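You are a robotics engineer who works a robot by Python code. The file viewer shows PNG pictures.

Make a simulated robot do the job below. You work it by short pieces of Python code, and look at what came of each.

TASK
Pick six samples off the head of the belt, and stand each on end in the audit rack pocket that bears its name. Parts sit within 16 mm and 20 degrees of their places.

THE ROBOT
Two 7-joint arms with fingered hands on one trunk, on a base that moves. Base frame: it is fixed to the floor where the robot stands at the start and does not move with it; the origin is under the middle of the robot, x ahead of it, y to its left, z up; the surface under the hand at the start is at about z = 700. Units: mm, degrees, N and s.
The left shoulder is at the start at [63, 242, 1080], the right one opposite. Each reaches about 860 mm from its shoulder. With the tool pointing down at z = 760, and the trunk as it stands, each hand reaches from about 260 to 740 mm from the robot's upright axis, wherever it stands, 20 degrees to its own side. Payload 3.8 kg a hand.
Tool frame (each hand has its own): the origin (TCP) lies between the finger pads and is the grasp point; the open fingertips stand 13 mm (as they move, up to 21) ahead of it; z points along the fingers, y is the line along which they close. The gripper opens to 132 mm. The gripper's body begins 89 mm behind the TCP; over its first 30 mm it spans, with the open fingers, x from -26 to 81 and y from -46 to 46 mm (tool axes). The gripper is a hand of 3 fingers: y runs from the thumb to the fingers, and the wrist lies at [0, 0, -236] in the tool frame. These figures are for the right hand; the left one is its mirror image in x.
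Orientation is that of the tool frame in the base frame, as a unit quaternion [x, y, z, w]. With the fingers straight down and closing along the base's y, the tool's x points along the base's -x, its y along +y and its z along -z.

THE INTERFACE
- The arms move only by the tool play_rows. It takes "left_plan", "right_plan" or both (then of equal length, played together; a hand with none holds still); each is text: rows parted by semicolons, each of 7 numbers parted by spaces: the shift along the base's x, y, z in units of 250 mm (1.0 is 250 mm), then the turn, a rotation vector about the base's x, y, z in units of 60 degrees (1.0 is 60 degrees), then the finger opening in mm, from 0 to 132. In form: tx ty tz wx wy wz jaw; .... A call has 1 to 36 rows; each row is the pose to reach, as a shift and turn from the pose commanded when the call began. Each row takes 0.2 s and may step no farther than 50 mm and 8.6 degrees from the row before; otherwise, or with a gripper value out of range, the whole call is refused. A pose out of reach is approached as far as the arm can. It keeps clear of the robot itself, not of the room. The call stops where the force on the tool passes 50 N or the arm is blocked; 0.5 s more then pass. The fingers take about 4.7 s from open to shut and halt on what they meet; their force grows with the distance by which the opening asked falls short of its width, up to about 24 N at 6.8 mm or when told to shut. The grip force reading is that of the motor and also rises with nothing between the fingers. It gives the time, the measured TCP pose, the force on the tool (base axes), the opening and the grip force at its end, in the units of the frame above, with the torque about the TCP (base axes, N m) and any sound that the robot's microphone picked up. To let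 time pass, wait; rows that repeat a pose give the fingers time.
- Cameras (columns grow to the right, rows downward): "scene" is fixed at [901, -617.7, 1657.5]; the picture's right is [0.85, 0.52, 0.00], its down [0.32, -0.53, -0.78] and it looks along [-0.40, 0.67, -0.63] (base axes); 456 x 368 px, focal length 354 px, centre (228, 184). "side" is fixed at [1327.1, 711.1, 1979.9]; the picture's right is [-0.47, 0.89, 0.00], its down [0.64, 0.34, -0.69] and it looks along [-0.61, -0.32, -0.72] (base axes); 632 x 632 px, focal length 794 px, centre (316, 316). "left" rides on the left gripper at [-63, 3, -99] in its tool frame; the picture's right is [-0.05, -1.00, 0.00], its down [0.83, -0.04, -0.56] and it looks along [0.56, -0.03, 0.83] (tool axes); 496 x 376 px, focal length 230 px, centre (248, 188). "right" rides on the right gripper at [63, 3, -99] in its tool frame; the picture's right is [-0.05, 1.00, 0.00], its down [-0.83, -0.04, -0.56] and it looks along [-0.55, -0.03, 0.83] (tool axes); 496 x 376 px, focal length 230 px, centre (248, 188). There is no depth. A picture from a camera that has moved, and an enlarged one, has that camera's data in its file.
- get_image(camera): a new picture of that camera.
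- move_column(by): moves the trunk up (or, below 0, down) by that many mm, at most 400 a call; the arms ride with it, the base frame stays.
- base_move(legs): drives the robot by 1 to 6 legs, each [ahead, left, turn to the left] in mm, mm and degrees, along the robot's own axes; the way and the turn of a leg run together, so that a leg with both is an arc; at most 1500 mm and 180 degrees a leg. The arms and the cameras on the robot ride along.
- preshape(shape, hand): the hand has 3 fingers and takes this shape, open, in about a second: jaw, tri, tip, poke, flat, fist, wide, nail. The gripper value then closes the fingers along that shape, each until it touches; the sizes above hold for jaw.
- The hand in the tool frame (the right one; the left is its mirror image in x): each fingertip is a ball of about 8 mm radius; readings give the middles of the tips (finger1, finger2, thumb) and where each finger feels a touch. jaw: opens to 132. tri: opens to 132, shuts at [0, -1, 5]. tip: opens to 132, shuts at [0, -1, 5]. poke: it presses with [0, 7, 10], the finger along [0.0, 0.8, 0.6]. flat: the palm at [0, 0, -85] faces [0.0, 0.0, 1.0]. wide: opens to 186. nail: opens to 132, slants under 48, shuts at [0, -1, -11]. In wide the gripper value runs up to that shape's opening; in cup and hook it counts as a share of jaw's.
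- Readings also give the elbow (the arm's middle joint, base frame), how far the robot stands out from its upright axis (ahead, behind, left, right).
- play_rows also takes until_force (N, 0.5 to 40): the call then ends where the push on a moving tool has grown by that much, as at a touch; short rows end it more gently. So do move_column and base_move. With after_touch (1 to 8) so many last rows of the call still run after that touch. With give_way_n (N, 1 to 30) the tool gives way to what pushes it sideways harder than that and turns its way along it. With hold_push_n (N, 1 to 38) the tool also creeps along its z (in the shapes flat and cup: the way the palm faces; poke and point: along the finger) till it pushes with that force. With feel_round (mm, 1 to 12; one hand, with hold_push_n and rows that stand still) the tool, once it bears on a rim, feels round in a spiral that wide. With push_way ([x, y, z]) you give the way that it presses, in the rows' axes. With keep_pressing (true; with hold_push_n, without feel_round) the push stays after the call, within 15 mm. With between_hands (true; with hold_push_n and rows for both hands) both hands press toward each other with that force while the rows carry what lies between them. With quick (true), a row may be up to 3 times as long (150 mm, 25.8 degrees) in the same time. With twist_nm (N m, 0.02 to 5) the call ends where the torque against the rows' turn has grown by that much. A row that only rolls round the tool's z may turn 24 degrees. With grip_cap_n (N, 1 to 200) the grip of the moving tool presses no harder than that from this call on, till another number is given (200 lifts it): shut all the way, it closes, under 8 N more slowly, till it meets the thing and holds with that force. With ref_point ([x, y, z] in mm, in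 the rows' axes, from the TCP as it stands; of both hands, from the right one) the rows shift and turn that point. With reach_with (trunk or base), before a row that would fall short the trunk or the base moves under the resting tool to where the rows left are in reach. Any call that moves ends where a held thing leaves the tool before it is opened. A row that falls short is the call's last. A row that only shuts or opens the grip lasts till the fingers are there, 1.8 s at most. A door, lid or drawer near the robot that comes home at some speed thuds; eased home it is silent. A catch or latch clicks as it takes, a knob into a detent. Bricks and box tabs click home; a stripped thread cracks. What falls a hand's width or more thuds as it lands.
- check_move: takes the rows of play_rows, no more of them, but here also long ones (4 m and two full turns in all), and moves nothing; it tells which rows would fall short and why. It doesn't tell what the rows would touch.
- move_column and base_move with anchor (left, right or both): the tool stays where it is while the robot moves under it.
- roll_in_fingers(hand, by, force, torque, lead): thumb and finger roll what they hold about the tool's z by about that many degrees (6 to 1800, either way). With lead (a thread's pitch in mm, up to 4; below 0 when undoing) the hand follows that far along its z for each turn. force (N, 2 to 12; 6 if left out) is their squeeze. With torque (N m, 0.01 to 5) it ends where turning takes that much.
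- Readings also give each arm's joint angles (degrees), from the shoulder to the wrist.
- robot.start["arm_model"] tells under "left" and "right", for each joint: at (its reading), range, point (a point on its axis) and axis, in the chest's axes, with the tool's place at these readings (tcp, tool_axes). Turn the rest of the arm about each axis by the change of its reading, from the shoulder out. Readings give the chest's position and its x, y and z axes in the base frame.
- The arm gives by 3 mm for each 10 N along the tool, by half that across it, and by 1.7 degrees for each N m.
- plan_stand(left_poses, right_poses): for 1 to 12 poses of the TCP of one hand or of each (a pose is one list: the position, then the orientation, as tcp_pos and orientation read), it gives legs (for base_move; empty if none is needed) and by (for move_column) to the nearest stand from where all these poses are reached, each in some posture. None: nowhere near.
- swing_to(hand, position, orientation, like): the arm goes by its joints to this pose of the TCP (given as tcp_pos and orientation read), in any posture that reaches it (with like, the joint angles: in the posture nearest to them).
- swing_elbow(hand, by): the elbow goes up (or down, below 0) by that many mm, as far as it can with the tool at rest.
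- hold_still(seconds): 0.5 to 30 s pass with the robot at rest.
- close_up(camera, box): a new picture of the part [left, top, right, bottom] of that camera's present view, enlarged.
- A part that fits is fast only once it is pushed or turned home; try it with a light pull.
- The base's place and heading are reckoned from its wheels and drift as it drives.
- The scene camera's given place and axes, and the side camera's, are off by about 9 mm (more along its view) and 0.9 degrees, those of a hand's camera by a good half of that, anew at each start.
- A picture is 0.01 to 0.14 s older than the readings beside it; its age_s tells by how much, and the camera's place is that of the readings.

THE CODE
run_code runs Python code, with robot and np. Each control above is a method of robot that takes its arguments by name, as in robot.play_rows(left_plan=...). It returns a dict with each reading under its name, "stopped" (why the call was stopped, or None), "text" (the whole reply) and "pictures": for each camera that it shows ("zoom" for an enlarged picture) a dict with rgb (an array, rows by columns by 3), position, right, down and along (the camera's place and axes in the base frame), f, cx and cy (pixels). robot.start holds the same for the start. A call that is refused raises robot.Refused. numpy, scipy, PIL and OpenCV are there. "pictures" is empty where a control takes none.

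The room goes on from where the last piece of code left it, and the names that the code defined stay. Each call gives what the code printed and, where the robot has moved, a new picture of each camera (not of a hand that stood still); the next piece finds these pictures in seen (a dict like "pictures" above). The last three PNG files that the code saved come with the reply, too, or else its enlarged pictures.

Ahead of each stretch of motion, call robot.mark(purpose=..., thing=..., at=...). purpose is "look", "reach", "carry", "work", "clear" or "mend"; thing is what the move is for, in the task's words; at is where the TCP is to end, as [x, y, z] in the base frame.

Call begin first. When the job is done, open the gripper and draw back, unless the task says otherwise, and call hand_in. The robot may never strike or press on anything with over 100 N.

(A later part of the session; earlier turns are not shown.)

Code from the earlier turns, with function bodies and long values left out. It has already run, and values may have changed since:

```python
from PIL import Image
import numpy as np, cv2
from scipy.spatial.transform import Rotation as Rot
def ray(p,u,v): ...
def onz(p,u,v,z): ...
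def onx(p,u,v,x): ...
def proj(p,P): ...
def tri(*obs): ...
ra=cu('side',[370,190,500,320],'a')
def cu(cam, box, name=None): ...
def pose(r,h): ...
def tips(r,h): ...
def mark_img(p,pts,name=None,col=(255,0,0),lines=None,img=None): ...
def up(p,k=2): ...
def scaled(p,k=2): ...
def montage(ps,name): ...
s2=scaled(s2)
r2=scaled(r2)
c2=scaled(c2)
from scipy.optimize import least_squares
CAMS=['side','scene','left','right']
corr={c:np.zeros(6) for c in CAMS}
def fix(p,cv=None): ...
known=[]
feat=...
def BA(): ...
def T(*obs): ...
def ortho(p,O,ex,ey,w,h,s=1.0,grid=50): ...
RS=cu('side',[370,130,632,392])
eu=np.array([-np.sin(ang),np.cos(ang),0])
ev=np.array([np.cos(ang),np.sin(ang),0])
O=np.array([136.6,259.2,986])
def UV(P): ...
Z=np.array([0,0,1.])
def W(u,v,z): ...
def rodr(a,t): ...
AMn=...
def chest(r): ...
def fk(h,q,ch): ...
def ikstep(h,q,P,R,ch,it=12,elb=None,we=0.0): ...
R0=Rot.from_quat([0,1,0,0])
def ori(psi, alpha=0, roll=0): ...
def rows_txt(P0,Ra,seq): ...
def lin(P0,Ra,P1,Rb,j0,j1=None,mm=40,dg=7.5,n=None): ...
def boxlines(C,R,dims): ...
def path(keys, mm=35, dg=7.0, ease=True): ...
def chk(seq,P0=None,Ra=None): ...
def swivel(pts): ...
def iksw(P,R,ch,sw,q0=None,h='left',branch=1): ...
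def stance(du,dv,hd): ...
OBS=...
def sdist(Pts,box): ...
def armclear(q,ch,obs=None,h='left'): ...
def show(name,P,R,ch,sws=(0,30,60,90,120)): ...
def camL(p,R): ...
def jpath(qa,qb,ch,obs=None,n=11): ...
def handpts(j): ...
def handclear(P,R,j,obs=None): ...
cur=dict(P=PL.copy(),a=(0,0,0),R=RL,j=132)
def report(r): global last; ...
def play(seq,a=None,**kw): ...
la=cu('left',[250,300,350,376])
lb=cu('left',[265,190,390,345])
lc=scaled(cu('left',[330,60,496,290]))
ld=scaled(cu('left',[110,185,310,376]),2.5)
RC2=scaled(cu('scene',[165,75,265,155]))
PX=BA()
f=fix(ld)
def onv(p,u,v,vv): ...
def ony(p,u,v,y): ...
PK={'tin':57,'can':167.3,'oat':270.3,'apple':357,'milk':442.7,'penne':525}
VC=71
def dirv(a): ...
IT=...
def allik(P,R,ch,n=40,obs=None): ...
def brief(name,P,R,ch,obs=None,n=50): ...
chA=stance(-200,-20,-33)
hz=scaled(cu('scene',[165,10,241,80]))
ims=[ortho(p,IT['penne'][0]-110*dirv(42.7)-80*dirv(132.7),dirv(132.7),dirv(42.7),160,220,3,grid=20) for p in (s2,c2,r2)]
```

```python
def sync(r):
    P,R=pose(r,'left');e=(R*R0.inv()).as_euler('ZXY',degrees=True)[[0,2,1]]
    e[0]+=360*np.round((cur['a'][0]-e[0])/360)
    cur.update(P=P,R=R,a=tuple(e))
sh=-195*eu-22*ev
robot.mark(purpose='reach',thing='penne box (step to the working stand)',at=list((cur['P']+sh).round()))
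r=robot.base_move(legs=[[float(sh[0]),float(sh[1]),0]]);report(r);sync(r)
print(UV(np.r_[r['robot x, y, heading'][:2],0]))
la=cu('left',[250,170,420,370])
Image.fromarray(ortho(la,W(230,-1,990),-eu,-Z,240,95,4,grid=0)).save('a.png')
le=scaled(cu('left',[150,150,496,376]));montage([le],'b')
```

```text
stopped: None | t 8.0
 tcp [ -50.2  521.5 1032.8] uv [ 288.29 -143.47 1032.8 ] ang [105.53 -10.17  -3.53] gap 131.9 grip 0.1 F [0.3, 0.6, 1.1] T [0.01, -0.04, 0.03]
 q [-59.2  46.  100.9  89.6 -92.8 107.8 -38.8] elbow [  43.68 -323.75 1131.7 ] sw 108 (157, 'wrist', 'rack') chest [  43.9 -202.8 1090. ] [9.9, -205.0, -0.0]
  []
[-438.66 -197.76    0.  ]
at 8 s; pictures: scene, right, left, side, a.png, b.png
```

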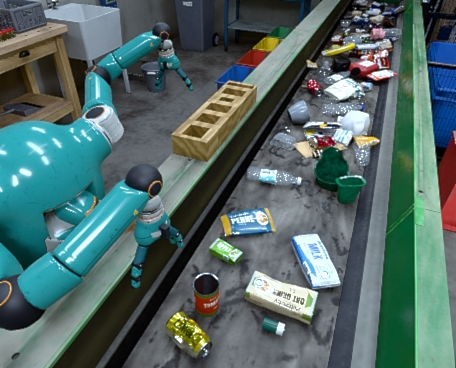

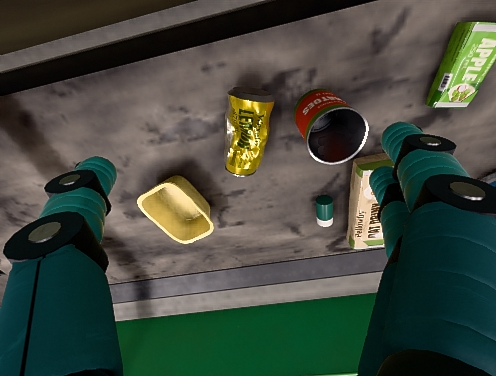

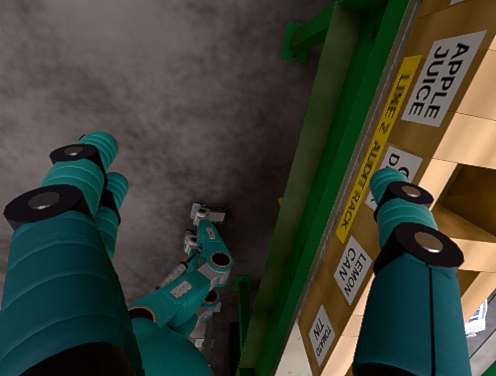

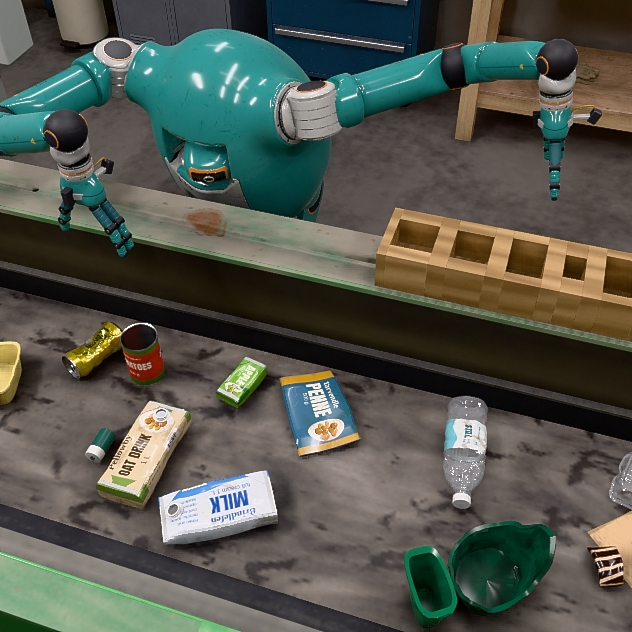

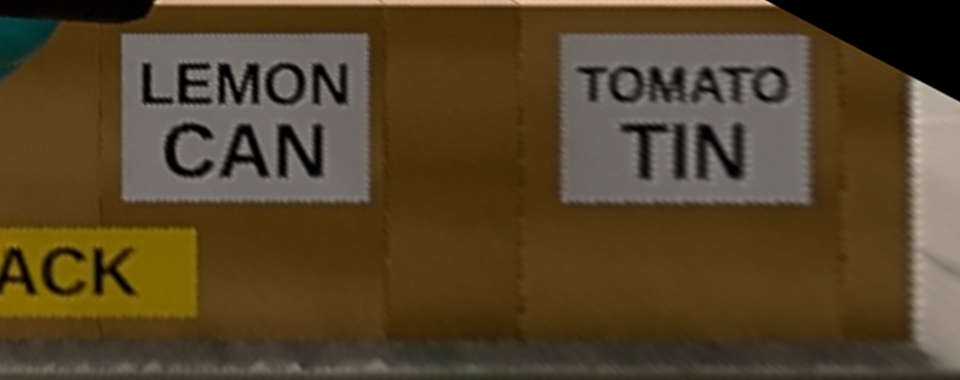

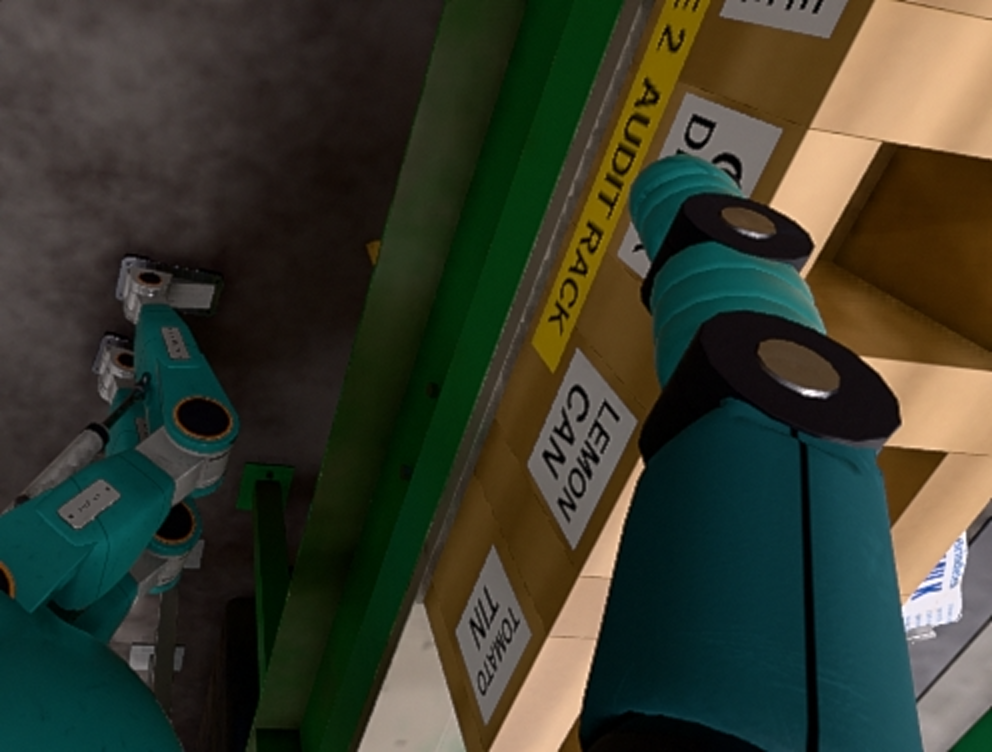

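```python
r4=scaled(cu('right',[205,70,375,198]));montage([r4],'a')
def here(): return (cur['P'].copy(),cur['a'],cur['j'])
def chk(seq):
    return robot.check_move(left_plan=rows_txt(cur['P'],cur['R'],seq))['text'].split('\n')[0][:330]
k=(W(285,-70,1065),(90,-10,-5),132)
seq=path([here(),k]);t=chk(seq);print(len(seq),t)
if 'every row' in t:
    robot.mark(purpose='reach',thing='penne box (turn to the working stand)',at=[415,400,1065])
    play(seq,k[1])
    r=robot.base_move(legs=[[0,0,-33]]);report(r);sync(r)
    print(UV(np.r_[r['robot x, y, heading'][:2],0]))
```

```text
4 every row is in reach
stopped: None | t 9.2
 tcp [  25.1  526.1 1066. ] uv [ 281.06  -68.37 1066.  ] ang [90.15 -9.99 -4.82] gap 131.9 grip 0.0 F [-0.4, 0.4, -0.2] T [0.0, 0.02, 0.0]
 q [-60.9  55.2 104.3  86.  -87.7 108.1 -46.6] elbow [  67.73 -286.33 1154.4 ] sw 107 (142, 'wrist', 'rack') chest [  44.2 -203.2 1090. ] [10.0, -205.3, -0.0]
  left joints allow a turn about the tool's z of [120.0, -220.0]
  []
stopped: stopped in leg 1: the robot was blocked (the scanner: something stands in an arm's way); the commanded pose is now the measured one | t 14.8
 tcp [ 265.1  482.3 1065.9] uv [ 200.25  161.82 1065.9 ] ang [70.85 -9.89 -4.93] gap 131.9 grip 0.1 F [-0.2, 0.2, -0.1] T [0.0, -0.01, -0.01]
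 q [-60.9  55.2 104.2  86.1 -87.7 108.1 -46.5] elbow [  63.52 -113.36 1155.3 ] sw 107 (115, 'upper', 'rack') chest [  42.4 -214.6 1090.7] [9.6, -205.1, -18.9]
  stops so far 1
  stopped in leg 1 the robot was blocked (the scanner: something stands in an arm's way); the commanded pose is now the measured one
  []
[-438.72 -198.07    0.  ]
at 15 s; pictures: scene, right, left, side, a.png
```

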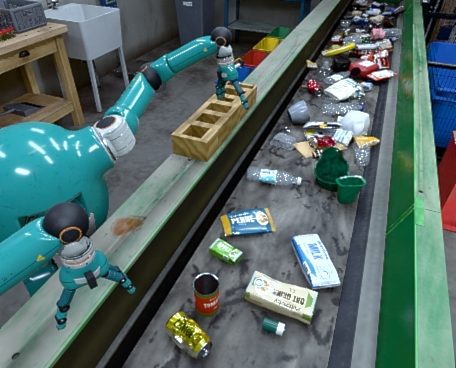

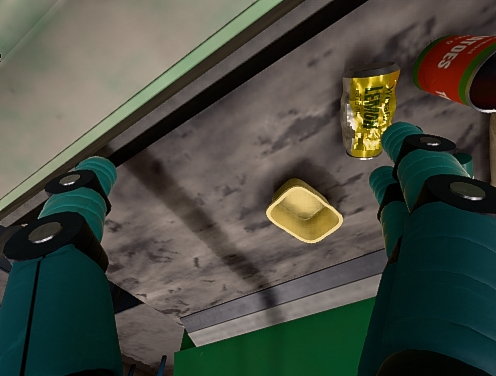

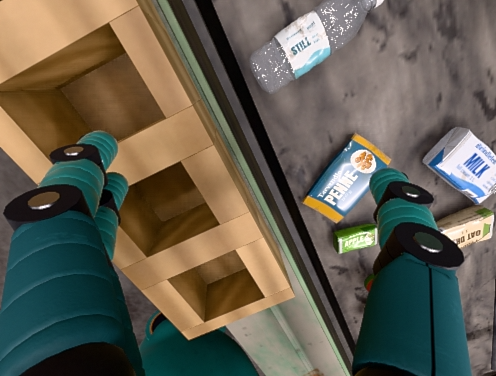

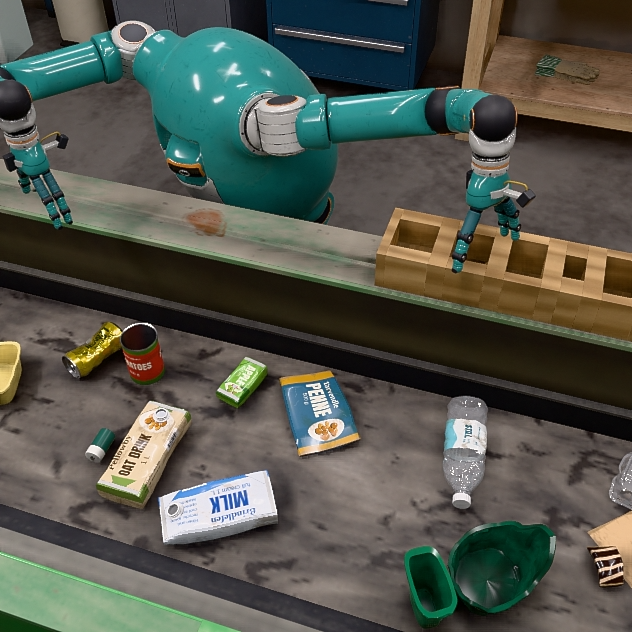

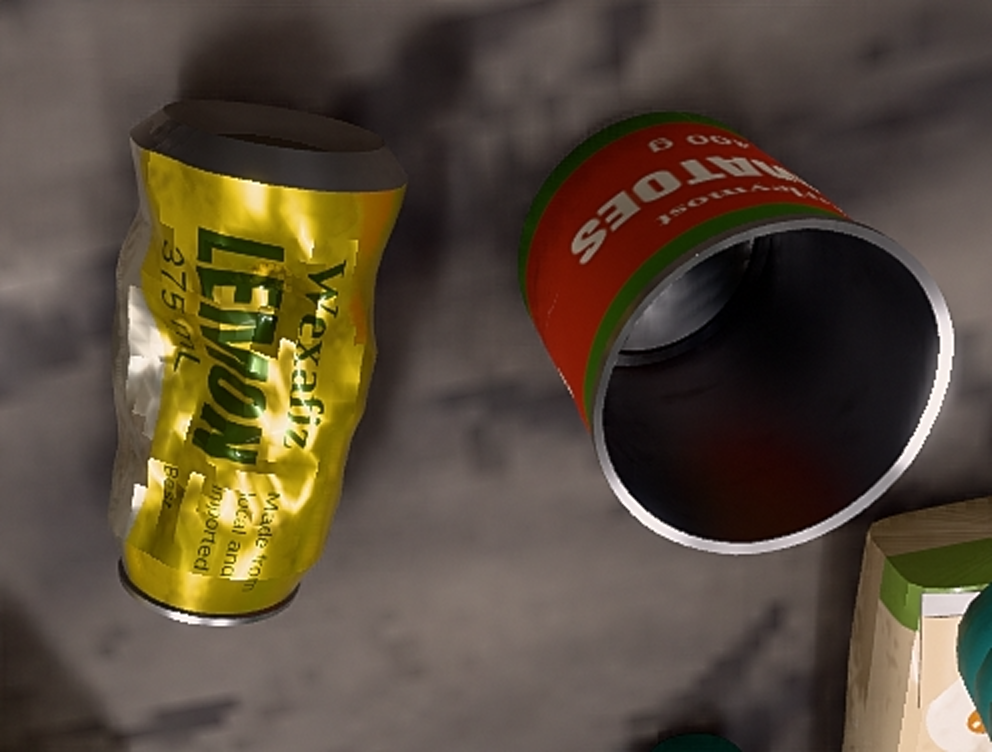

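```python
print(r['text'])
print(UV(r['right_elbow']),UV(r['right_tcp_pos']))
ch=chest(r);print(UV(fk('right',np.array(r['right_joint angles']),ch)[2][5]), UV(fk('left',np.array(r['left_joint angles']),ch)[2][1]))
def gam(p,g=.6):
    q=dict(p);q['rgb']=np.clip((p['rgb']/255.)**g*255,0,255).astype(np.uint8);return q
x1=gam(scaled(cu('right',[0,200,250,376])));x2=scaled(cu('scene',[0,170,200,368]));x3=cu('side',[0,0,260,260])
montage([x1],'a');montage([x2,x3],'b')
lr=scaled(cu('left',[0,0,330,376]),2.5);montage([lr],'c')
```

```text
time_s: 14.8
left_tcp_pos: [265.1, 482.3, 1065.9]
left_orientation: [-0.58, 0.809, 0.015, 0.095]
left_ft_force: [-0.2, 0.2, -0.1]
left_wrist_torque: [0.0, -0.01, -0.01]
left_finger_gap: 131.9
left_grasp_force: 0.1
left_shape: jaw
left_fingertips: [[-12.2, 73.9, 4.8], [11.5, 74.2, 4.5], [0.1, -75.3, 3.9]]
left_joint angles: [-60.9, 55.2, 104.2, 86.1, -87.7, 108.1, -46.5]
left_elbow: [14.7, 304.2, 1155.3]
right_tcp_pos: [448.3, -378.7, 988.2]
right_orientation: [0.168, 0.986, 0.0, -0.001]
right_ft_force: [-0.6, -0.2, 0.1]
right_wrist_torque: [0.0, 0.03, -0.02]
right_finger_gap: 131.9
right_grasp_force: 0.0
right_shape: jaw
right_fingertips: [[12.6, 73.8, 4.6], [-12.0, 74.8, 4.8], [0.1, -75.4, 4.3]]
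right_joint angles: [109.5, 37.5, -50.0, 95.1, 91.6, -113.2, -8.4]
right_elbow: [293.7, -604.3, 1106.7]
trunk travel left (down, up): [-390.0, 91.0]
robot x, y, heading: [9.6, -205.1, -18.9]
stands out: [514.0, 280.0, 795.0, 353.0]
chest position: [42.4, -214.6, 1090.7]
chest axes: [[0.855, -0.2995, -0.4233], [0.3306, 0.9438, 0.0], [0.3995, -0.1399, 0.906]]
stops so far: 1
stopped in leg 1: the robot was blocked (the scanner: something stands in an arm's way); the commanded pose is now the measured one
[-877.44   20.08 1106.7 ] [-678.81  208.07  988.2 ]
[-677.32  207.44 1223.71] [-245.03  -47.97 1098.8 ]
at 15 s; pictures: a.png, b.png, c.png
```

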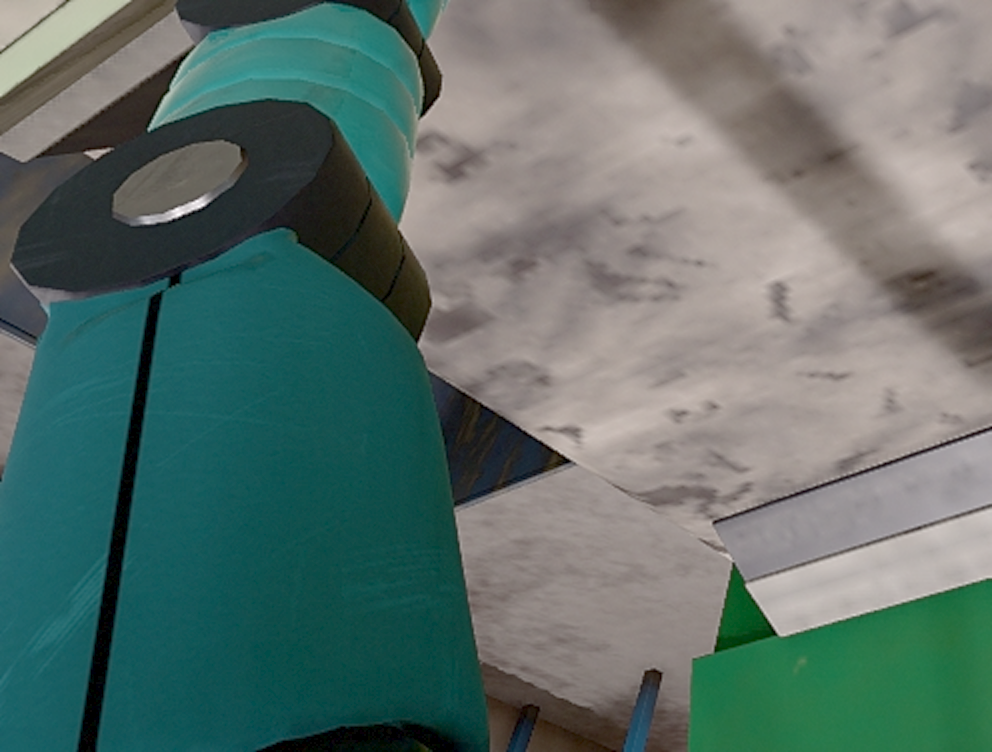

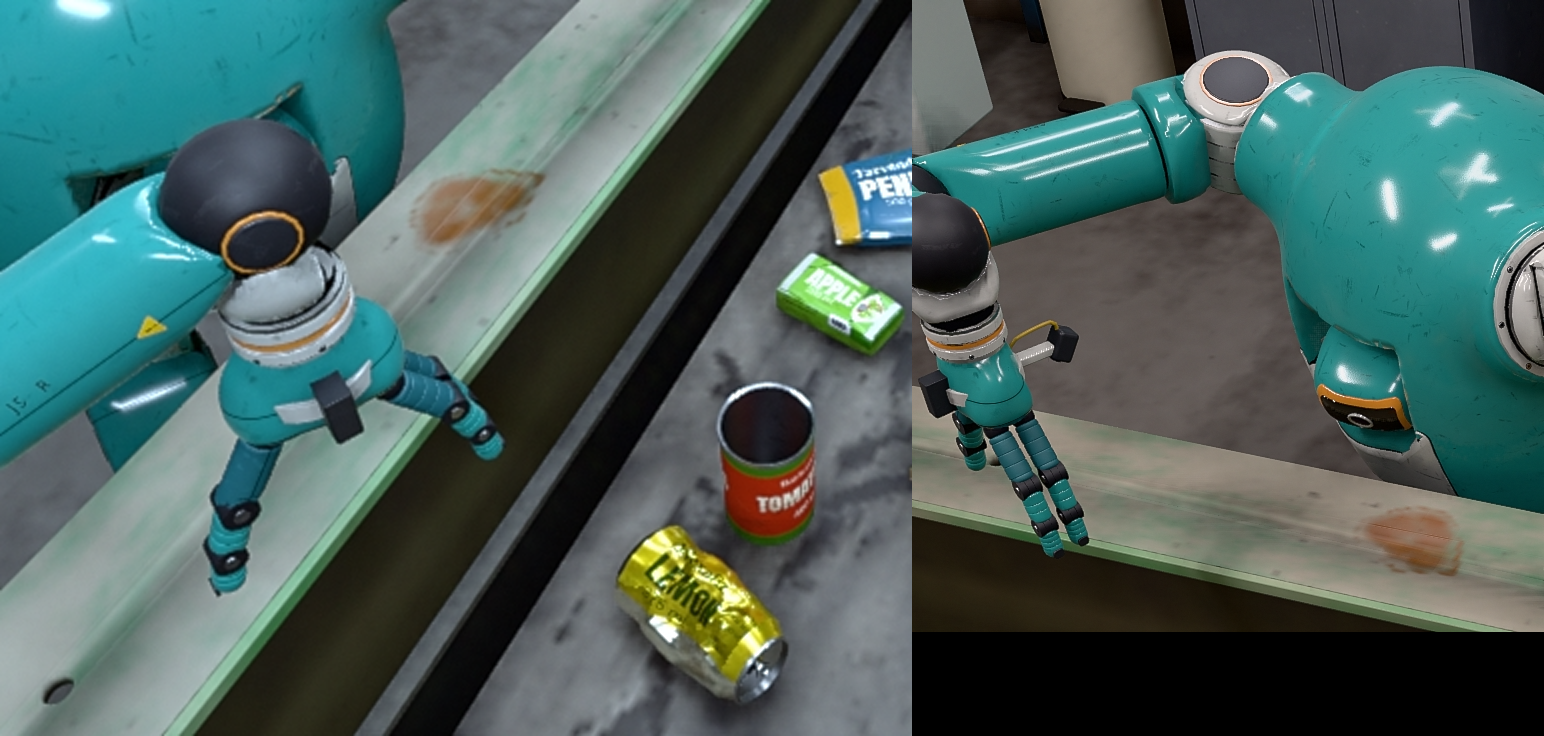

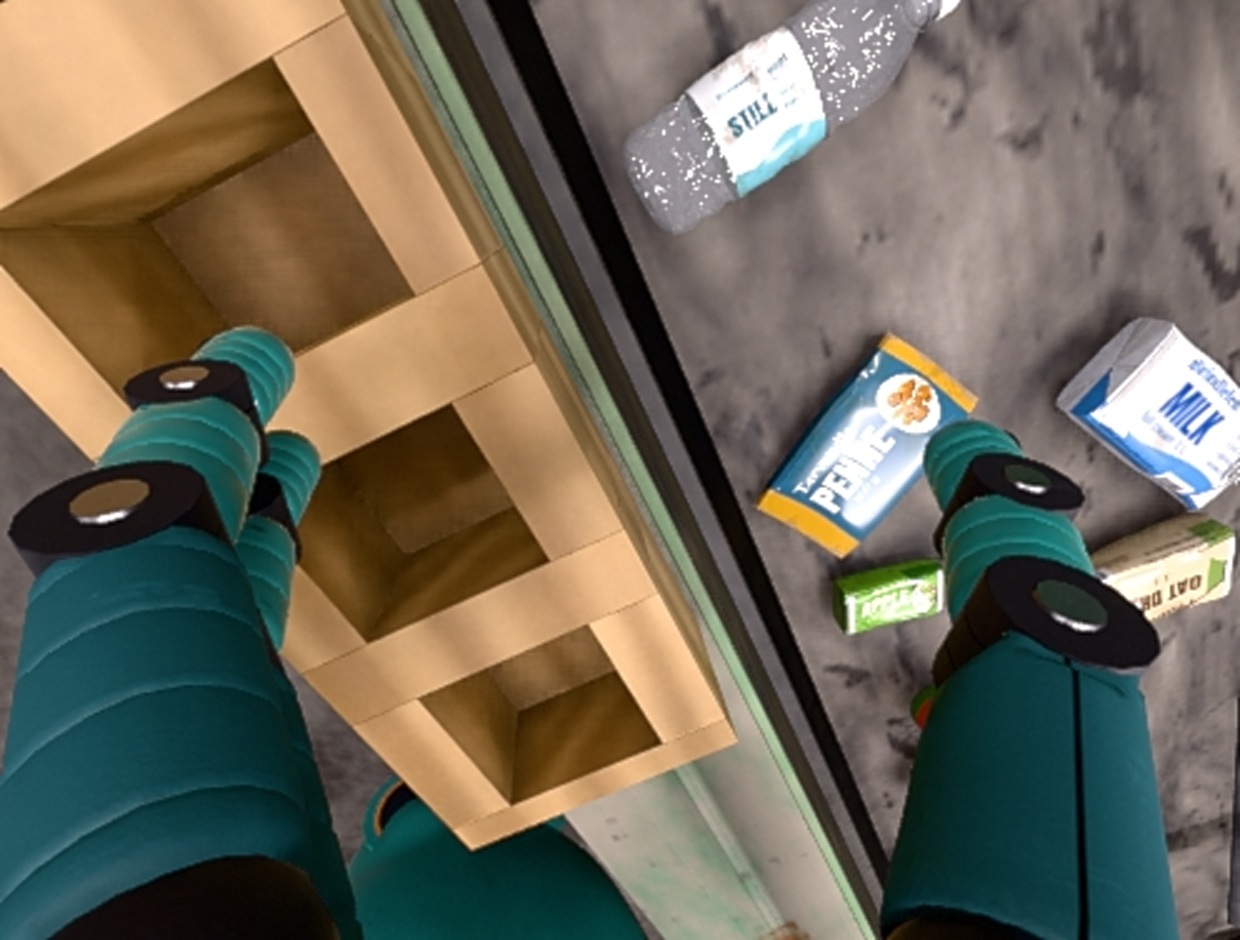

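```python
ST={0:np.zeros(3),1:np.zeros(3),2:np.zeros(3)};PIV=np.array([10,-205,0.])
def stT(o):
    Rz=rodr(Z,np.radians(o[2]));return Rz,PIV+[o[0],o[1],0]-Rz@PIV
def fix(p,cv=None,st=None):
    if p.get('fixed'): return p
    cv=corr[p['cam']] if cv is None else cv
    M=np.array([p['right'],p['down'],p['along']]).T
    U,_,Vt=np.linalg.svd(M);M=U@Vt
    M2=M@Rot.from_rotvec(np.radians(cv[3:])).as_matrix();pos=np.array(p['position'])+M@cv[:3]
    if p['cam'] in('left','right') and p.get('st',0):
        Rz,t=stT((st or ST)[p['st']]);pos=Rz@pos+t;M2=Rz@M2
    q=dict(p);q['position']=pos;q['right'],q['down'],q['along']=M2.T;q['fixed']=True
    return q
STN=2
def cu(cam, box, name=None):
    p=robot.close_up(camera=cam, box=[int(round(b)) for b in box])['pictures']['zoom'];p['cam']=cam;p['st']=STN
    if name: Image.fromarray(p['rgb']).save(name+'.png')
    return p
for p in (le,la,r4): p['st']=1
lr['st']=2
known=[k if len(k)==6 else (*k,0) for k in known]
print('grey',[UV(onz(fix(ld),*x,5)).round() for x in ((590,685),(605,840))],[UV(onz(fix(le),*x,5)).round() for x in ((158,658),(135,727))])
for n,d,al,ro,zp in (('penne',25,15,0,1029),):
    C,ps=IT[n];brief(n,C+d*dirv(ps),ori(ps,al,ro),ch,n=80);brief(' place',W(PK[n],VC,zp),ori(99,al-90),ch)
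sl2=cu('side',[435,175,541,281]);cl2=cu('scene',[195,58,271,119])
montage([mark_img(fix(sl2),tips(r,'left')),mark_img(fix(cl2),tips(r,'left'))],'a')
lp=scaled(cu('left',[295,110,496,262]))
montage([mark_img(fix(lp),[PX[n] for n in ('pA','pB','pC','pD','P','E','straw','oatO')])],'b')
print(proj(fix(sl2),tips(r,'left')),proj(fix(cl2),tips(r,'left')));rs2=r
```

```text
grey [array([-1093.,   -91.,     5.]), array([-1467.,   -30.,     5.])] [array([-1499.,   -87.,     5.]), array([-1811.,  -121.,     5.])]
penne dist 514 64
    -129 [  72   30   99   81  -57 -114   58] (-6, 'upper', 'ledge')
    -102 [ 88  35 117  80 -79 -97  51] (57, 'upper', 'ledge')
    -50 [ 113   57  146   79 -120  -63   57] (123, 'wrist', 'skirt')
    -25 [ -59  147  -18   74 -147  -54   76] (123, 'wrist', 'skirt')
    11 [-54 127   7  74 -12  50 -77] (123, 'wrist', 'skirt')
    35 [  91  106 -121   80  -43   55  -60] (100, 'fore', 'rack')
    58 [ -1  96  -9  78 116 -68 131] (45, 'fore', 'rack')
    83 [ -1  81  11  78 -84  84 -44] (-22, 'upper', 'rack')
    109 [   7   66   25   79 -104  101  -45] (-77, 'upper', 'rack')
    131 [  16   54   37   79 -123  114  -51] (-67, 'upper', 'ledge')
 place dist 559 31
    -129 [ 24  74 146  64 -30 -40  65] (-50, 'upper', 'rack')
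    -58 [170 112  66  57 -21 -16 -12] (23, 'wrist', 'rack')
    23 [  94  145 -147   59   35  -24 -143] (23, 'wrist', 'rack')
    77 [ -60   54   64   65 -156   45   -4] (23, 'wrist', 'rack')
    109 [-42  48  81  65  13 -51 153] (23, 'wrist', 'rack')
[[495.58 370.76]
 [430.01 344.37]
 [149.23 555.72]] [[171.12 227.05]
 [143.56 241.71]
 [307.03 293.94]]
at 15 s; pictures: a.png, b.png
```

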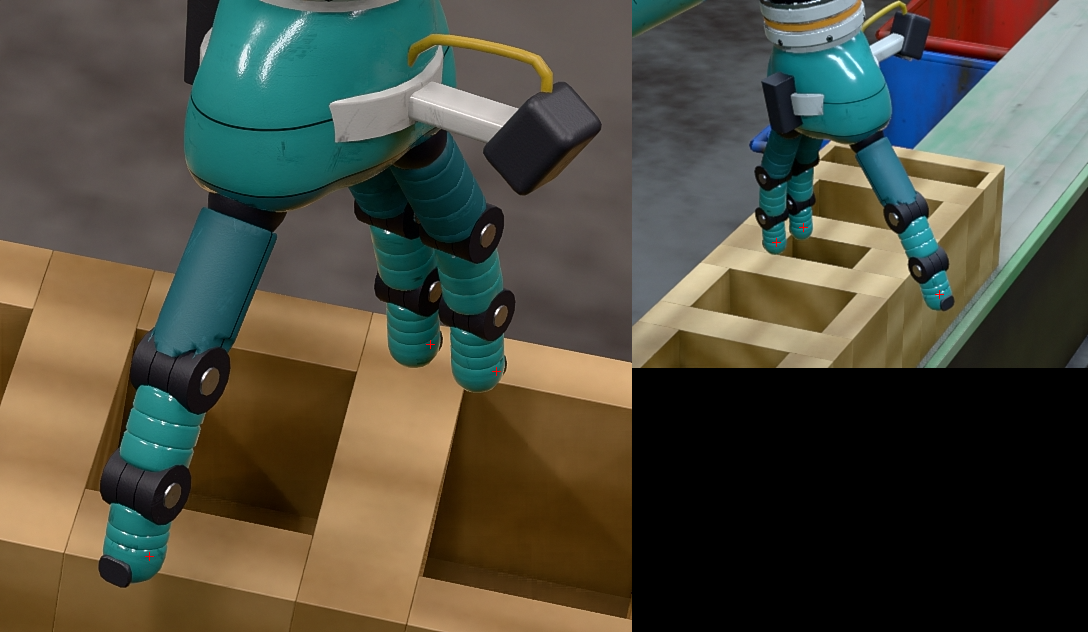

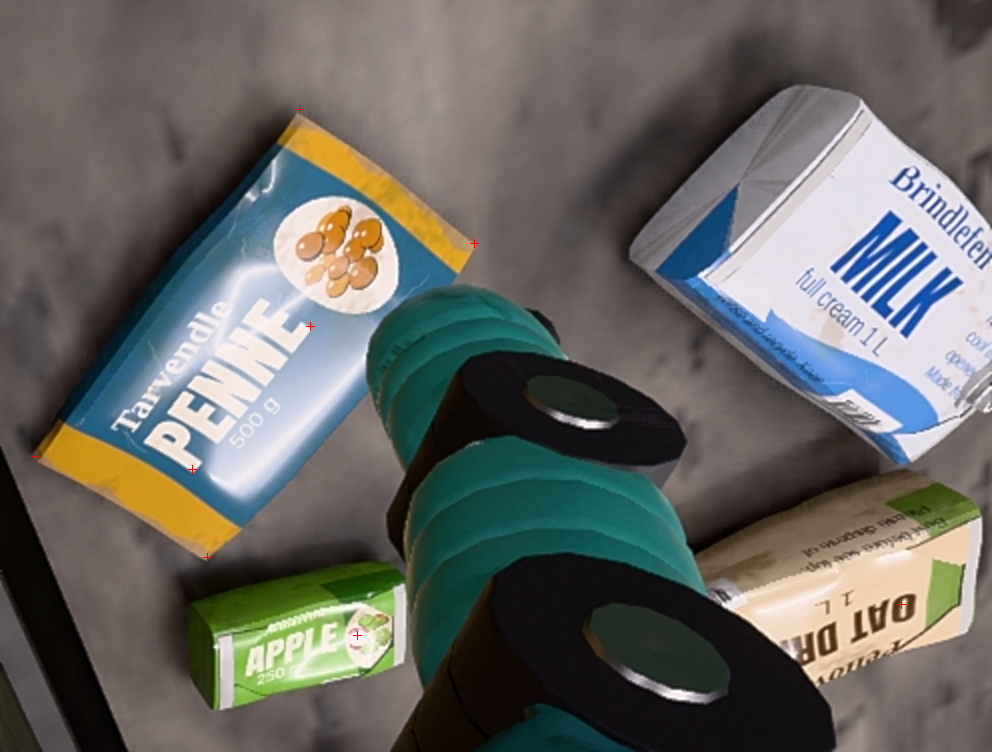

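```python
for p,uv in ((sl2,[(478,366),(413,342),(135,553)]),(cl2,[(169,226),(141,241),(305,293)])):
    for X,(u,v) in zip(tips(rs2,'left'),uv): known.append((X,p,u,v,1.0,2))
robot.mark(purpose='reach',thing='penne box (finish the turn to the working stand)',at=[430,395,1065])
r=robot.base_move(legs=[[0,0,-14.5]],anchor='right');report(r);sync(r);STN=3;ST[3]=np.zeros(3)
print(UV(r['right_elbow']),UV(r['right_tcp_pos']),r['right_ft_force'],UV(np.r_[r['robot x, y, heading'][:2],0]))
```

```text
stopped: stopped in leg 1: the robot was blocked (the scanner: something stands in an arm's way); the commanded pose is now the measured one | t 17.8
 tcp [ 322.2  457.  1066.1] uv [ 166.33  214.26 1066.1 ] ang [65.96 -9.93 -4.95] gap 131.9 grip 0.0 F [0.3, 0.1, -0.5] T [-0.03, 0.01, 0.01]
 q [-60.9  55.2 104.2  86.1 -87.7 108.1 -46.5] elbow [  58.53  -71.63 1154.  ] sw 107 (103, 'upper', 'rack') chest [  42.1 -218.4 1090.1] [8.3, -203.6, -23.9]
  stops so far 2
  stopped in leg 1 the robot was blocked (the scanner: something stands in an arm's way); the commanded pose is now the measured one
  []
[-864.96    5.15 1107.9 ] [-679.22  207.5   988.2 ] [0.0, 0.4, 0.3] [-437.03 -199.12    0.  ]
at 18 s; pictures: scene, left, side
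```

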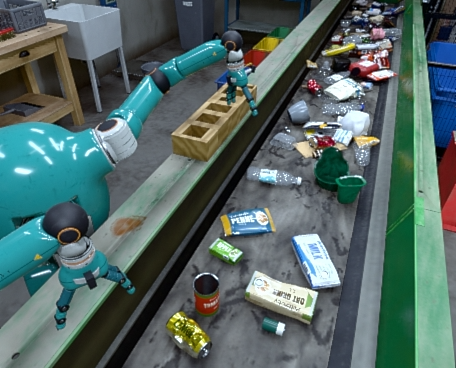

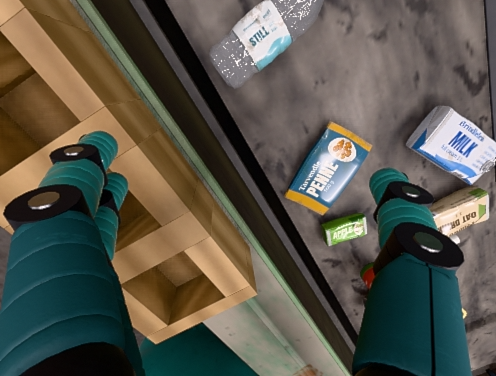

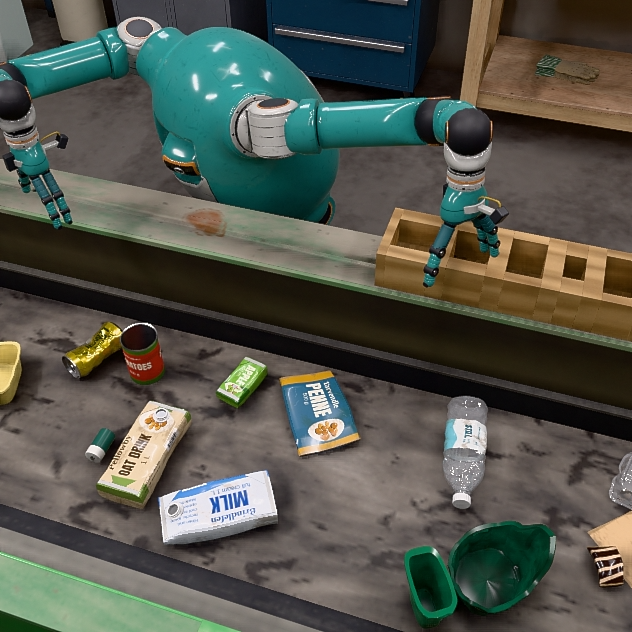

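```python
ch=chest(r);rs3=r;q=np.array(r['left_joint angles'])
C,ps=IT['penne'];Pg=C+25*dirv(ps);Rg=ori(ps,15)
Pp=Pg+170*Z
for sw in (45,60,75):
    for q0 in ([-50,100,40,80],):
        qq,e=iksw(Pp,Rg,ch,sw,np.array(q0));print(sw,qq.round(),e);jpath(q,qq,ch,n=6)
sl3=cu('side',[410,190,516,296]);cl3=cu('scene',[205,64,281,125])
montage([mark_img(fix(sl3),tips(r,'left')),mark_img(fix(cl3),tips(r,'left'))],'a')
print(proj(fix(sl3),tips(r,'left')),proj(fix(cl3),tips(r,'left')))
lp3=scaled(cu('left',[280,95,496,259]));lr3=scaled(cu('left',[0,60,300,360]),2.5)
montage([lp3],'b');montage([lr3],'c')
```

```text
45 [-66.  92.  67.  81. -60.  84. -48.] 41.80260547399552
  0.0 [ 166.  214. 1066.] wr [ 142.  175. 1298.] el [  57.  -72. 1152.] (103, 'upper', 'rack') dev 0
  0.2 [ 125.  268. 1032.] wr [ 120.  242. 1267.] el [  58.  -32. 1162.] (102, 'upper', 'rack') dev 26
  0.4 [ 82. 309. 994.] wr [  91.  299. 1230.] el [  54.    9. 1169.] (104, 'upper', 'rack') dev 37
  0.6 [ 37. 337. 954.] wr [  59.  347. 1189.] el [  45.   48. 1174.] (109, 'upper', 'rack') dev 36
  0.8 [ -4. 353. 912.] wr [  25.  383. 1144.] el [  32.   86. 1176.] (113, 'upper', 'rack') dev 23
  1.0 [-41. 359. 870.] wr [  -7.  410. 1099.] el [  15.  122. 1176.] (116, 'upper', 'rack') dev 0
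60 [-66.  90.  69.  83. -61.  86. -47.] 13.605746996653794
  0.0 [ 166.  214. 1066.] wr [ 142.  175. 1298.] el [  57.  -72. 1152.] (103, 'upper', 'rack') dev 0
  0.2 [ 126.  266. 1034.] wr [ 119.  240. 1268.] el [  58.  -33. 1162.] (102, 'upper', 'rack') dev 25
  0.4 [ 82. 306. 998.] wr [  90.  296. 1234.] el [  54.    6. 1169.] (104, 'upper', 'rack') dev 37
  0.6 [ 37. 333. 959.] wr [  58.  342. 1194.] el [  46.   44. 1174.] (109, 'upper', 'rack') dev 36
  0.8 [ -5. 348. 919.] wr [  24.  378. 1152.] el [  34.   81. 1177.] (113, 'upper', 'rack') dev 23
  1.0 [-44. 354. 879.] wr [ -10.  405. 1107.] el [  18.  115. 1177.] (116, 'upper', 'rack') dev 0
75 [-53.  87.  64.  84. -67.  91. -44.] 8.53702314320261e-09
  0.0 [ 166.  214. 1066.] wr [ 142.  175. 1298.] el [  57.  -72. 1152.] (103, 'upper', 'rack') dev 0
  0.2 [ 126.  262. 1025.] wr [ 123.  237. 1260.] el [  60.  -34. 1151.] (94, 'upper', 'rack') dev 22
  0.4 [ 83. 300. 986.] wr [  96.  292. 1221.] el [  58.    4. 1150.] (89, 'upper', 'rack') dev 32
  0.6 [ 38. 327. 949.] wr [  63.  338. 1183.] el [  52.   41. 1149.] (89, 'upper', 'rack') dev 31
  0.8 [ -5. 343. 914.] wr [  26.  375. 1146.] el [  42.   76. 1150.] (91, 'upper', 'rack') dev 20
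  1.0 [-45. 352. 883.] wr [ -11.  403. 1111.] el [  27.  109. 1152.] (94, 'upper', 'rack') dev 0
[[515.73 380.54]
 [454.5  349.62]
 [123.19 549.92]] [[174.04 222.7 ]
 [144.28 236.92]
 [301.86 299.21]]
at 18 s; pictures: a.png, b.png, c.png
```

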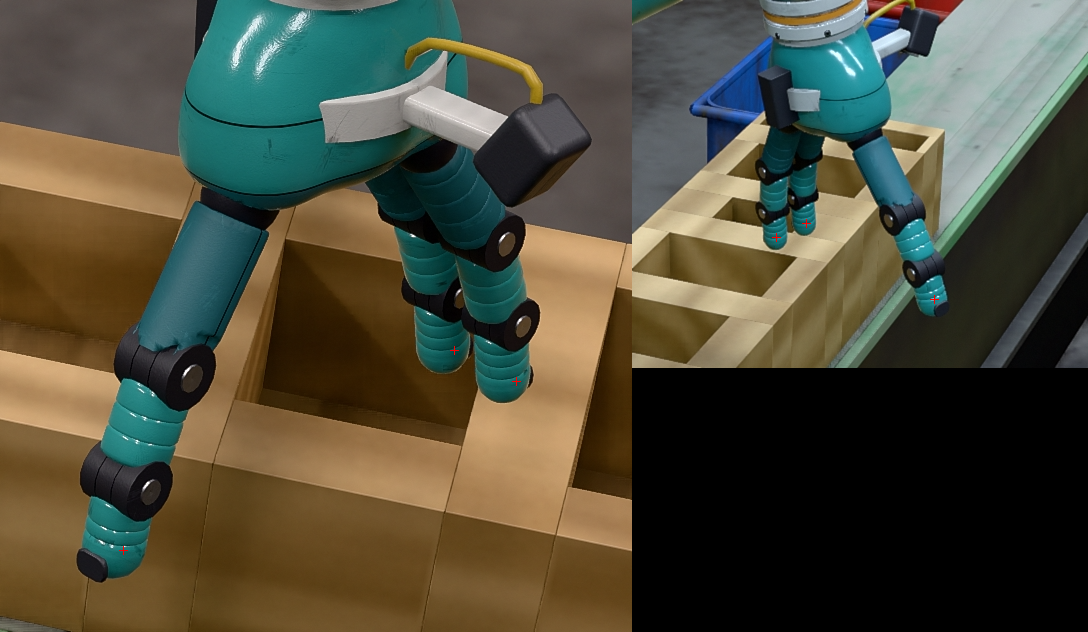

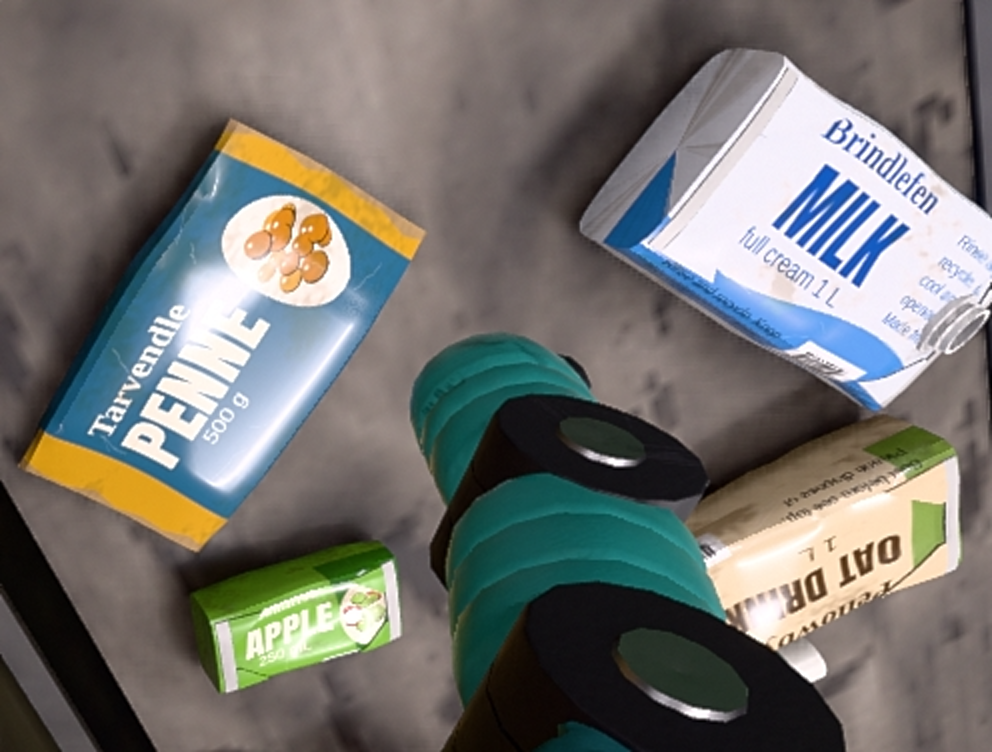

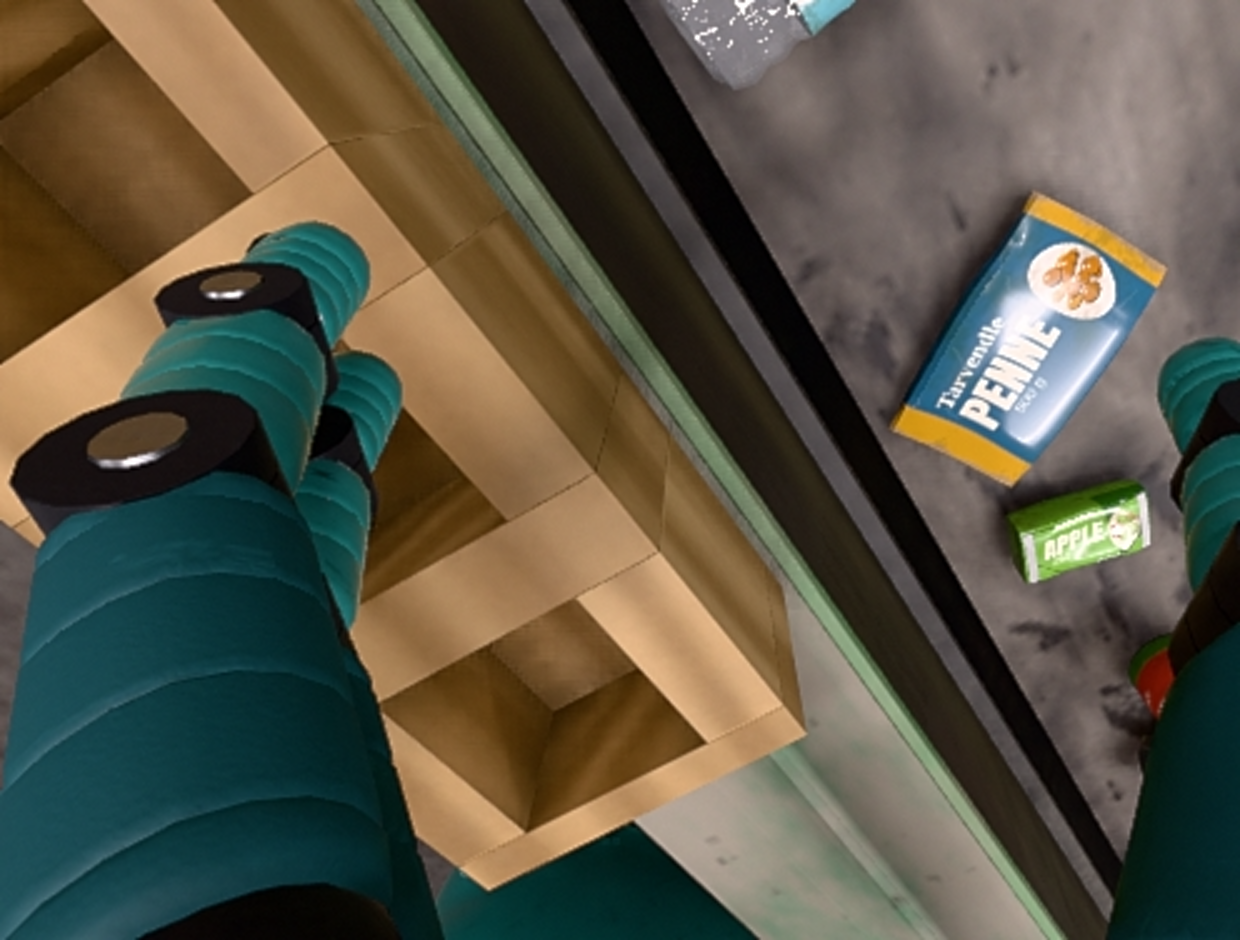

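```python
for p,uv in ((sl3,[(502,377),(441,348),(113,548)]),(cl3,[(173,223),(143,237),(301,300)])):
    for X,(u,v) in zip(tips(rs3,'left'),uv): known.append((X,p,u,v,1.0,3))
def add(p,**kw):
    for n,(u,v) in kw.items(): feat.setdefault(n,[]).append((p,u,v))
add(lp,pA=(206,561),pB=(35,457),pC=(476,244),pD=(298,113),P=(190,474),E=(309,328),oatO=(905,609))
add(lp3,pA=(198,551),pB=(20,467),pC=(425,233),pD=(231,119),P=(171,470),E=(268,327),oatO=(891,549))
add(lr,rk0=(470,851),rk1=(737,738),p1a=(511,806),p1b=(662,743),p2c=(452,403),p2a=(367,642),p2b=(549,561),p3c=(273,58),p3b=(414,294))
add(lr3,rk0=(490,891),rk1=(806,734),p1a=(525,833),p1b=(706,741),p2b=(506,520),p3b=(253,193))
add(ra,p2a=(427,196),p2b=(386,325))
add(RC2,p3c=(1607-992,293),p3b=(1564-992,355))
def BA(verbose=True):
    names=list(feat);sts=[s for s in ST if s>=2]
    X0=np.array([T(*feat[n])[0] for n in names]);n0=24+3*len(sts)
    def res(x):
        cv={c:x[6*i:6*i+6] for i,c in enumerate(CAMS)};X=x[n0:].reshape(-1,3);out=[]
        st={0:np.zeros(3),1:np.zeros(3),**{s:x[24+3*i:27+3*i] for i,s in enumerate(sts)}}
        cache={}
        def e(P,p,u,v,s):
            if id(p) not in cache: cache[id(p)]=fix(p,cv[p['cam']],st)
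            q=cache[id(p)];d=(P-q['position'])@q['along']
            out.extend((proj(q,P)-[u,v])*d/q['f']/s)
        for P,p,u,v,s,k in known:
            Rz,t=stT(st[k]);e(Rz@P+t,p,u,v,s)
        for n,P in zip(names,X):
            for p,u,v in feat[n]: e(P,p,u,v,0.8)
        for c in CAMS:
            k=1 if c in('side','scene') else 0.55
            out.extend(cv[c]/(k*np.array([5,5,9,.55,.55,.55])))
        for s in sts: out.extend(st[s]/[15,15,1.5])
        return np.array(out)
    s=least_squares(res,np.r_[np.concatenate([corr[c] for c in CAMS]),np.concatenate([ST[k] for k in sts]),X0.ravel()],loss='soft_l1',f_scale=2,max_nfev=15)
    for i,c in enumerate(CAMS): corr[c]=s.x[6*i:6*i+6]
    for i,k in enumerate(sts): ST[k]=s.x[24+3*i:27+3*i]
    print(corr,ST,'rms',np.sqrt(np.mean(s.fun**2)))
    return dict(zip(names,s.x[n0:].reshape(-1,3)))
PX=BA()
for n in PX: print(n,PX[n],UV(PX[n]),T(*feat[n])[1])
def rep(P):   # true room point -> the robot's reckoned frame
    Rz,t=stT(ST[STN]);return Rz.T@(np.array(P)-t)
def tru(P):
    Rz,t=stT(ST[STN]);return np.array(P)@Rz.T+t
Pp=rep(Pg+160*Z);a=(42.7-ST[3][2],15,0)
qq,e=iksw(Pp,ori(*a),ch,66,np.array([-50,100,40,80]));print(qq,e)
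robot.mark(purpose='reach',thing='penne box',at=list(rep(Pg).round()))
r=robot.preshape(shape='wide',hand='left');print(r['left_finger_gap'],r['left_fingertips'])
def swing(P,a,like):
    r=robot.swing_to(hand='left',position=[float(x) for x in P],orientation=[float(x) for x in ori(*a).as_quat()],like=[float(x) for x in like])
    cur.update(P=np.array(P,float),R=ori(*a),a=tuple(a));report(r);return r
cur['j']=r['left_finger_gap']
r=swing(Pp,a,qq)
```

```text
{'side': array([-1.31, -2.91,  2.9 ,  0.08, -0.26,  0.85]), 'scene': array([ 3.66, -2.16, 10.43,  0.43,  0.37, -0.48]), 'left': array([ 0.85, -0.79, -1.45, -0.49,  0.29, -0.21]), 'right': array([ 0.12,  2.6 ,  4.49, -0.59, -0.11, -0.1 ])} {0: array([0., 0., 0.]), 1: array([0., 0., 0.]), 2: array([ 3.94, -3.  ,  0.12]), 3: array([ 1.28, -2.3 , -0.11])} rms 0.6627679600608619
pA [440.88 147.58 717.85] [-157.85  283.07  717.85] [0.2, 0.2, 0.2, 0.4, 0.8, 0.4]
pB [368.27 228.06 708.93] [-67.   223.95 708.93] [1.1, 0.1, 0.7, 0.7, 0.7]
pC [585.18 270.95 709.71] [-58.57 444.89 709.71] [0.1, 0.5, 0.9, 0.4]
pD [503.25 360.96 719.43] [ 43.15 378.05 719.43] [0.9, 0.9, 0.4, 0.2]
P [436.14 206.67 726.34] [-98.74 287.63 726.34] [0.4, 0.5, 0.3, 0.1, 1.0, 0.3]
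E [498.58 261.85 724.04] [-54.   357.94 724.04] [0.4, 0.2, 0.1, 0.5, 0.8]
straw [507.68  82.12 730.89] [-232.95  338.81  730.89] [0.4, 0.7, 0.7]
ap1 [437.98  62.84 732.31] [-241.09  266.95  732.31] [0.2, 0.2, 0.3, 0.2]
ap2 [531.6   55.58 728.82] [-262.91  358.28  728.82] [0.2, 0.2, 0.1]
oatcap [647.18   5.79 760.53] [-330.16  464.65  760.53] [0.4, 0.4, 0.1]
milkcap [807.2  142.   752.65] [-220.66  644.02  752.65] [0.3, 0.3, 0.1]
oatO [782.91  18.   750.38] [-339.33  600.62  750.38] [0.4, 0.4, 0.5, 0.3, 0.3]
rk0 [138.33 258.48 987.07] [ -0.98   1.59 987.07] [0.8, 1.1, 0.8, 0.8, 0.7]
rk1 [280.72 281.23 986.  ] [ -0.78 145.8  986.  ] [0.8, 0.8, 0.7, 0.4]
rk2 [281.28 281.27 903.52] [ -0.83 146.35 903.52] [0.3, 0.3]
p1a [167.75 281.89 987.44] [ 17.54  34.31 987.44] [0.1, 0.3, 0.3, 0.4]
p1b [246.53 293.95 986.26] [ 17.12 114.01 986.26] [0.5, 0.5, 0.5, 0.3]
p2c [217.82 477.03 984.99] [202.44 114.29 984.99] [1.3, 1.2, 1.1, 1.2]
p2d [136.72 465.21 985.28] [203.45  32.35 985.28] [0.5, 0.9, 0.4]
rkEnd [ 50.79 813.76 984.38] [561.15   2.   984.38] [0.3, 0.3]
p6far [ 59.85 797.11 984.65] [543.29   8.34 984.65] [0.0, 0.0]
p6near [ 64.24 764.54 985.43] [510.44   7.59 985.43] [0.1, 0.1]
p5nb [196.15 684.83 985.19] [411.07 125.4  985.19] [1.3, 1.6, 0.9]
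p2a [149.43 394.83 986.94] [131.96  33.89 986.94] [0.2, 0.2]
p2b [229.75 407.61 987.31] [132.01 115.22 987.31] [0.6, 0.5, 0.3]
p3c [210.71 577.08 985.59] [302.37 122.92 985.59] [0.6, 0.6]
p3b [222.36 512.92 985.68] [237.18 124.39 985.68] [1.8, 0.7, 2.5]
[-65.47  89.6   67.9   83.73 -61.55  84.63 -47.26] 7.605359183816526e-07
185.8 [[-12.7, 101.5, -12.1], [12.2, 101.4, -12.0], [-0.5, -102.3, -14.5]]
stopped: None | t 20.6
 tcp [489.  273.9 871.9] uv [-40.61 350.36 871.9 ] ang [42.81 15.24  0.17] gap 185.8 grip 0.1 F [0.2, 0.6, 0.6] T [0.0, -0.02, -0.01]
 q [-48.2  86.5  60.2  84.2 -69.   92.  -43.7] elbow [  28.82  109.56 1138.8 ] sw 77 (84, 'upper', 'rack') chest [  42.3 -218.5 1089.9] [8.3, -203.6, -23.9]
  stops so far 2
  []
at 21 s; pictures: scene, left, side
```

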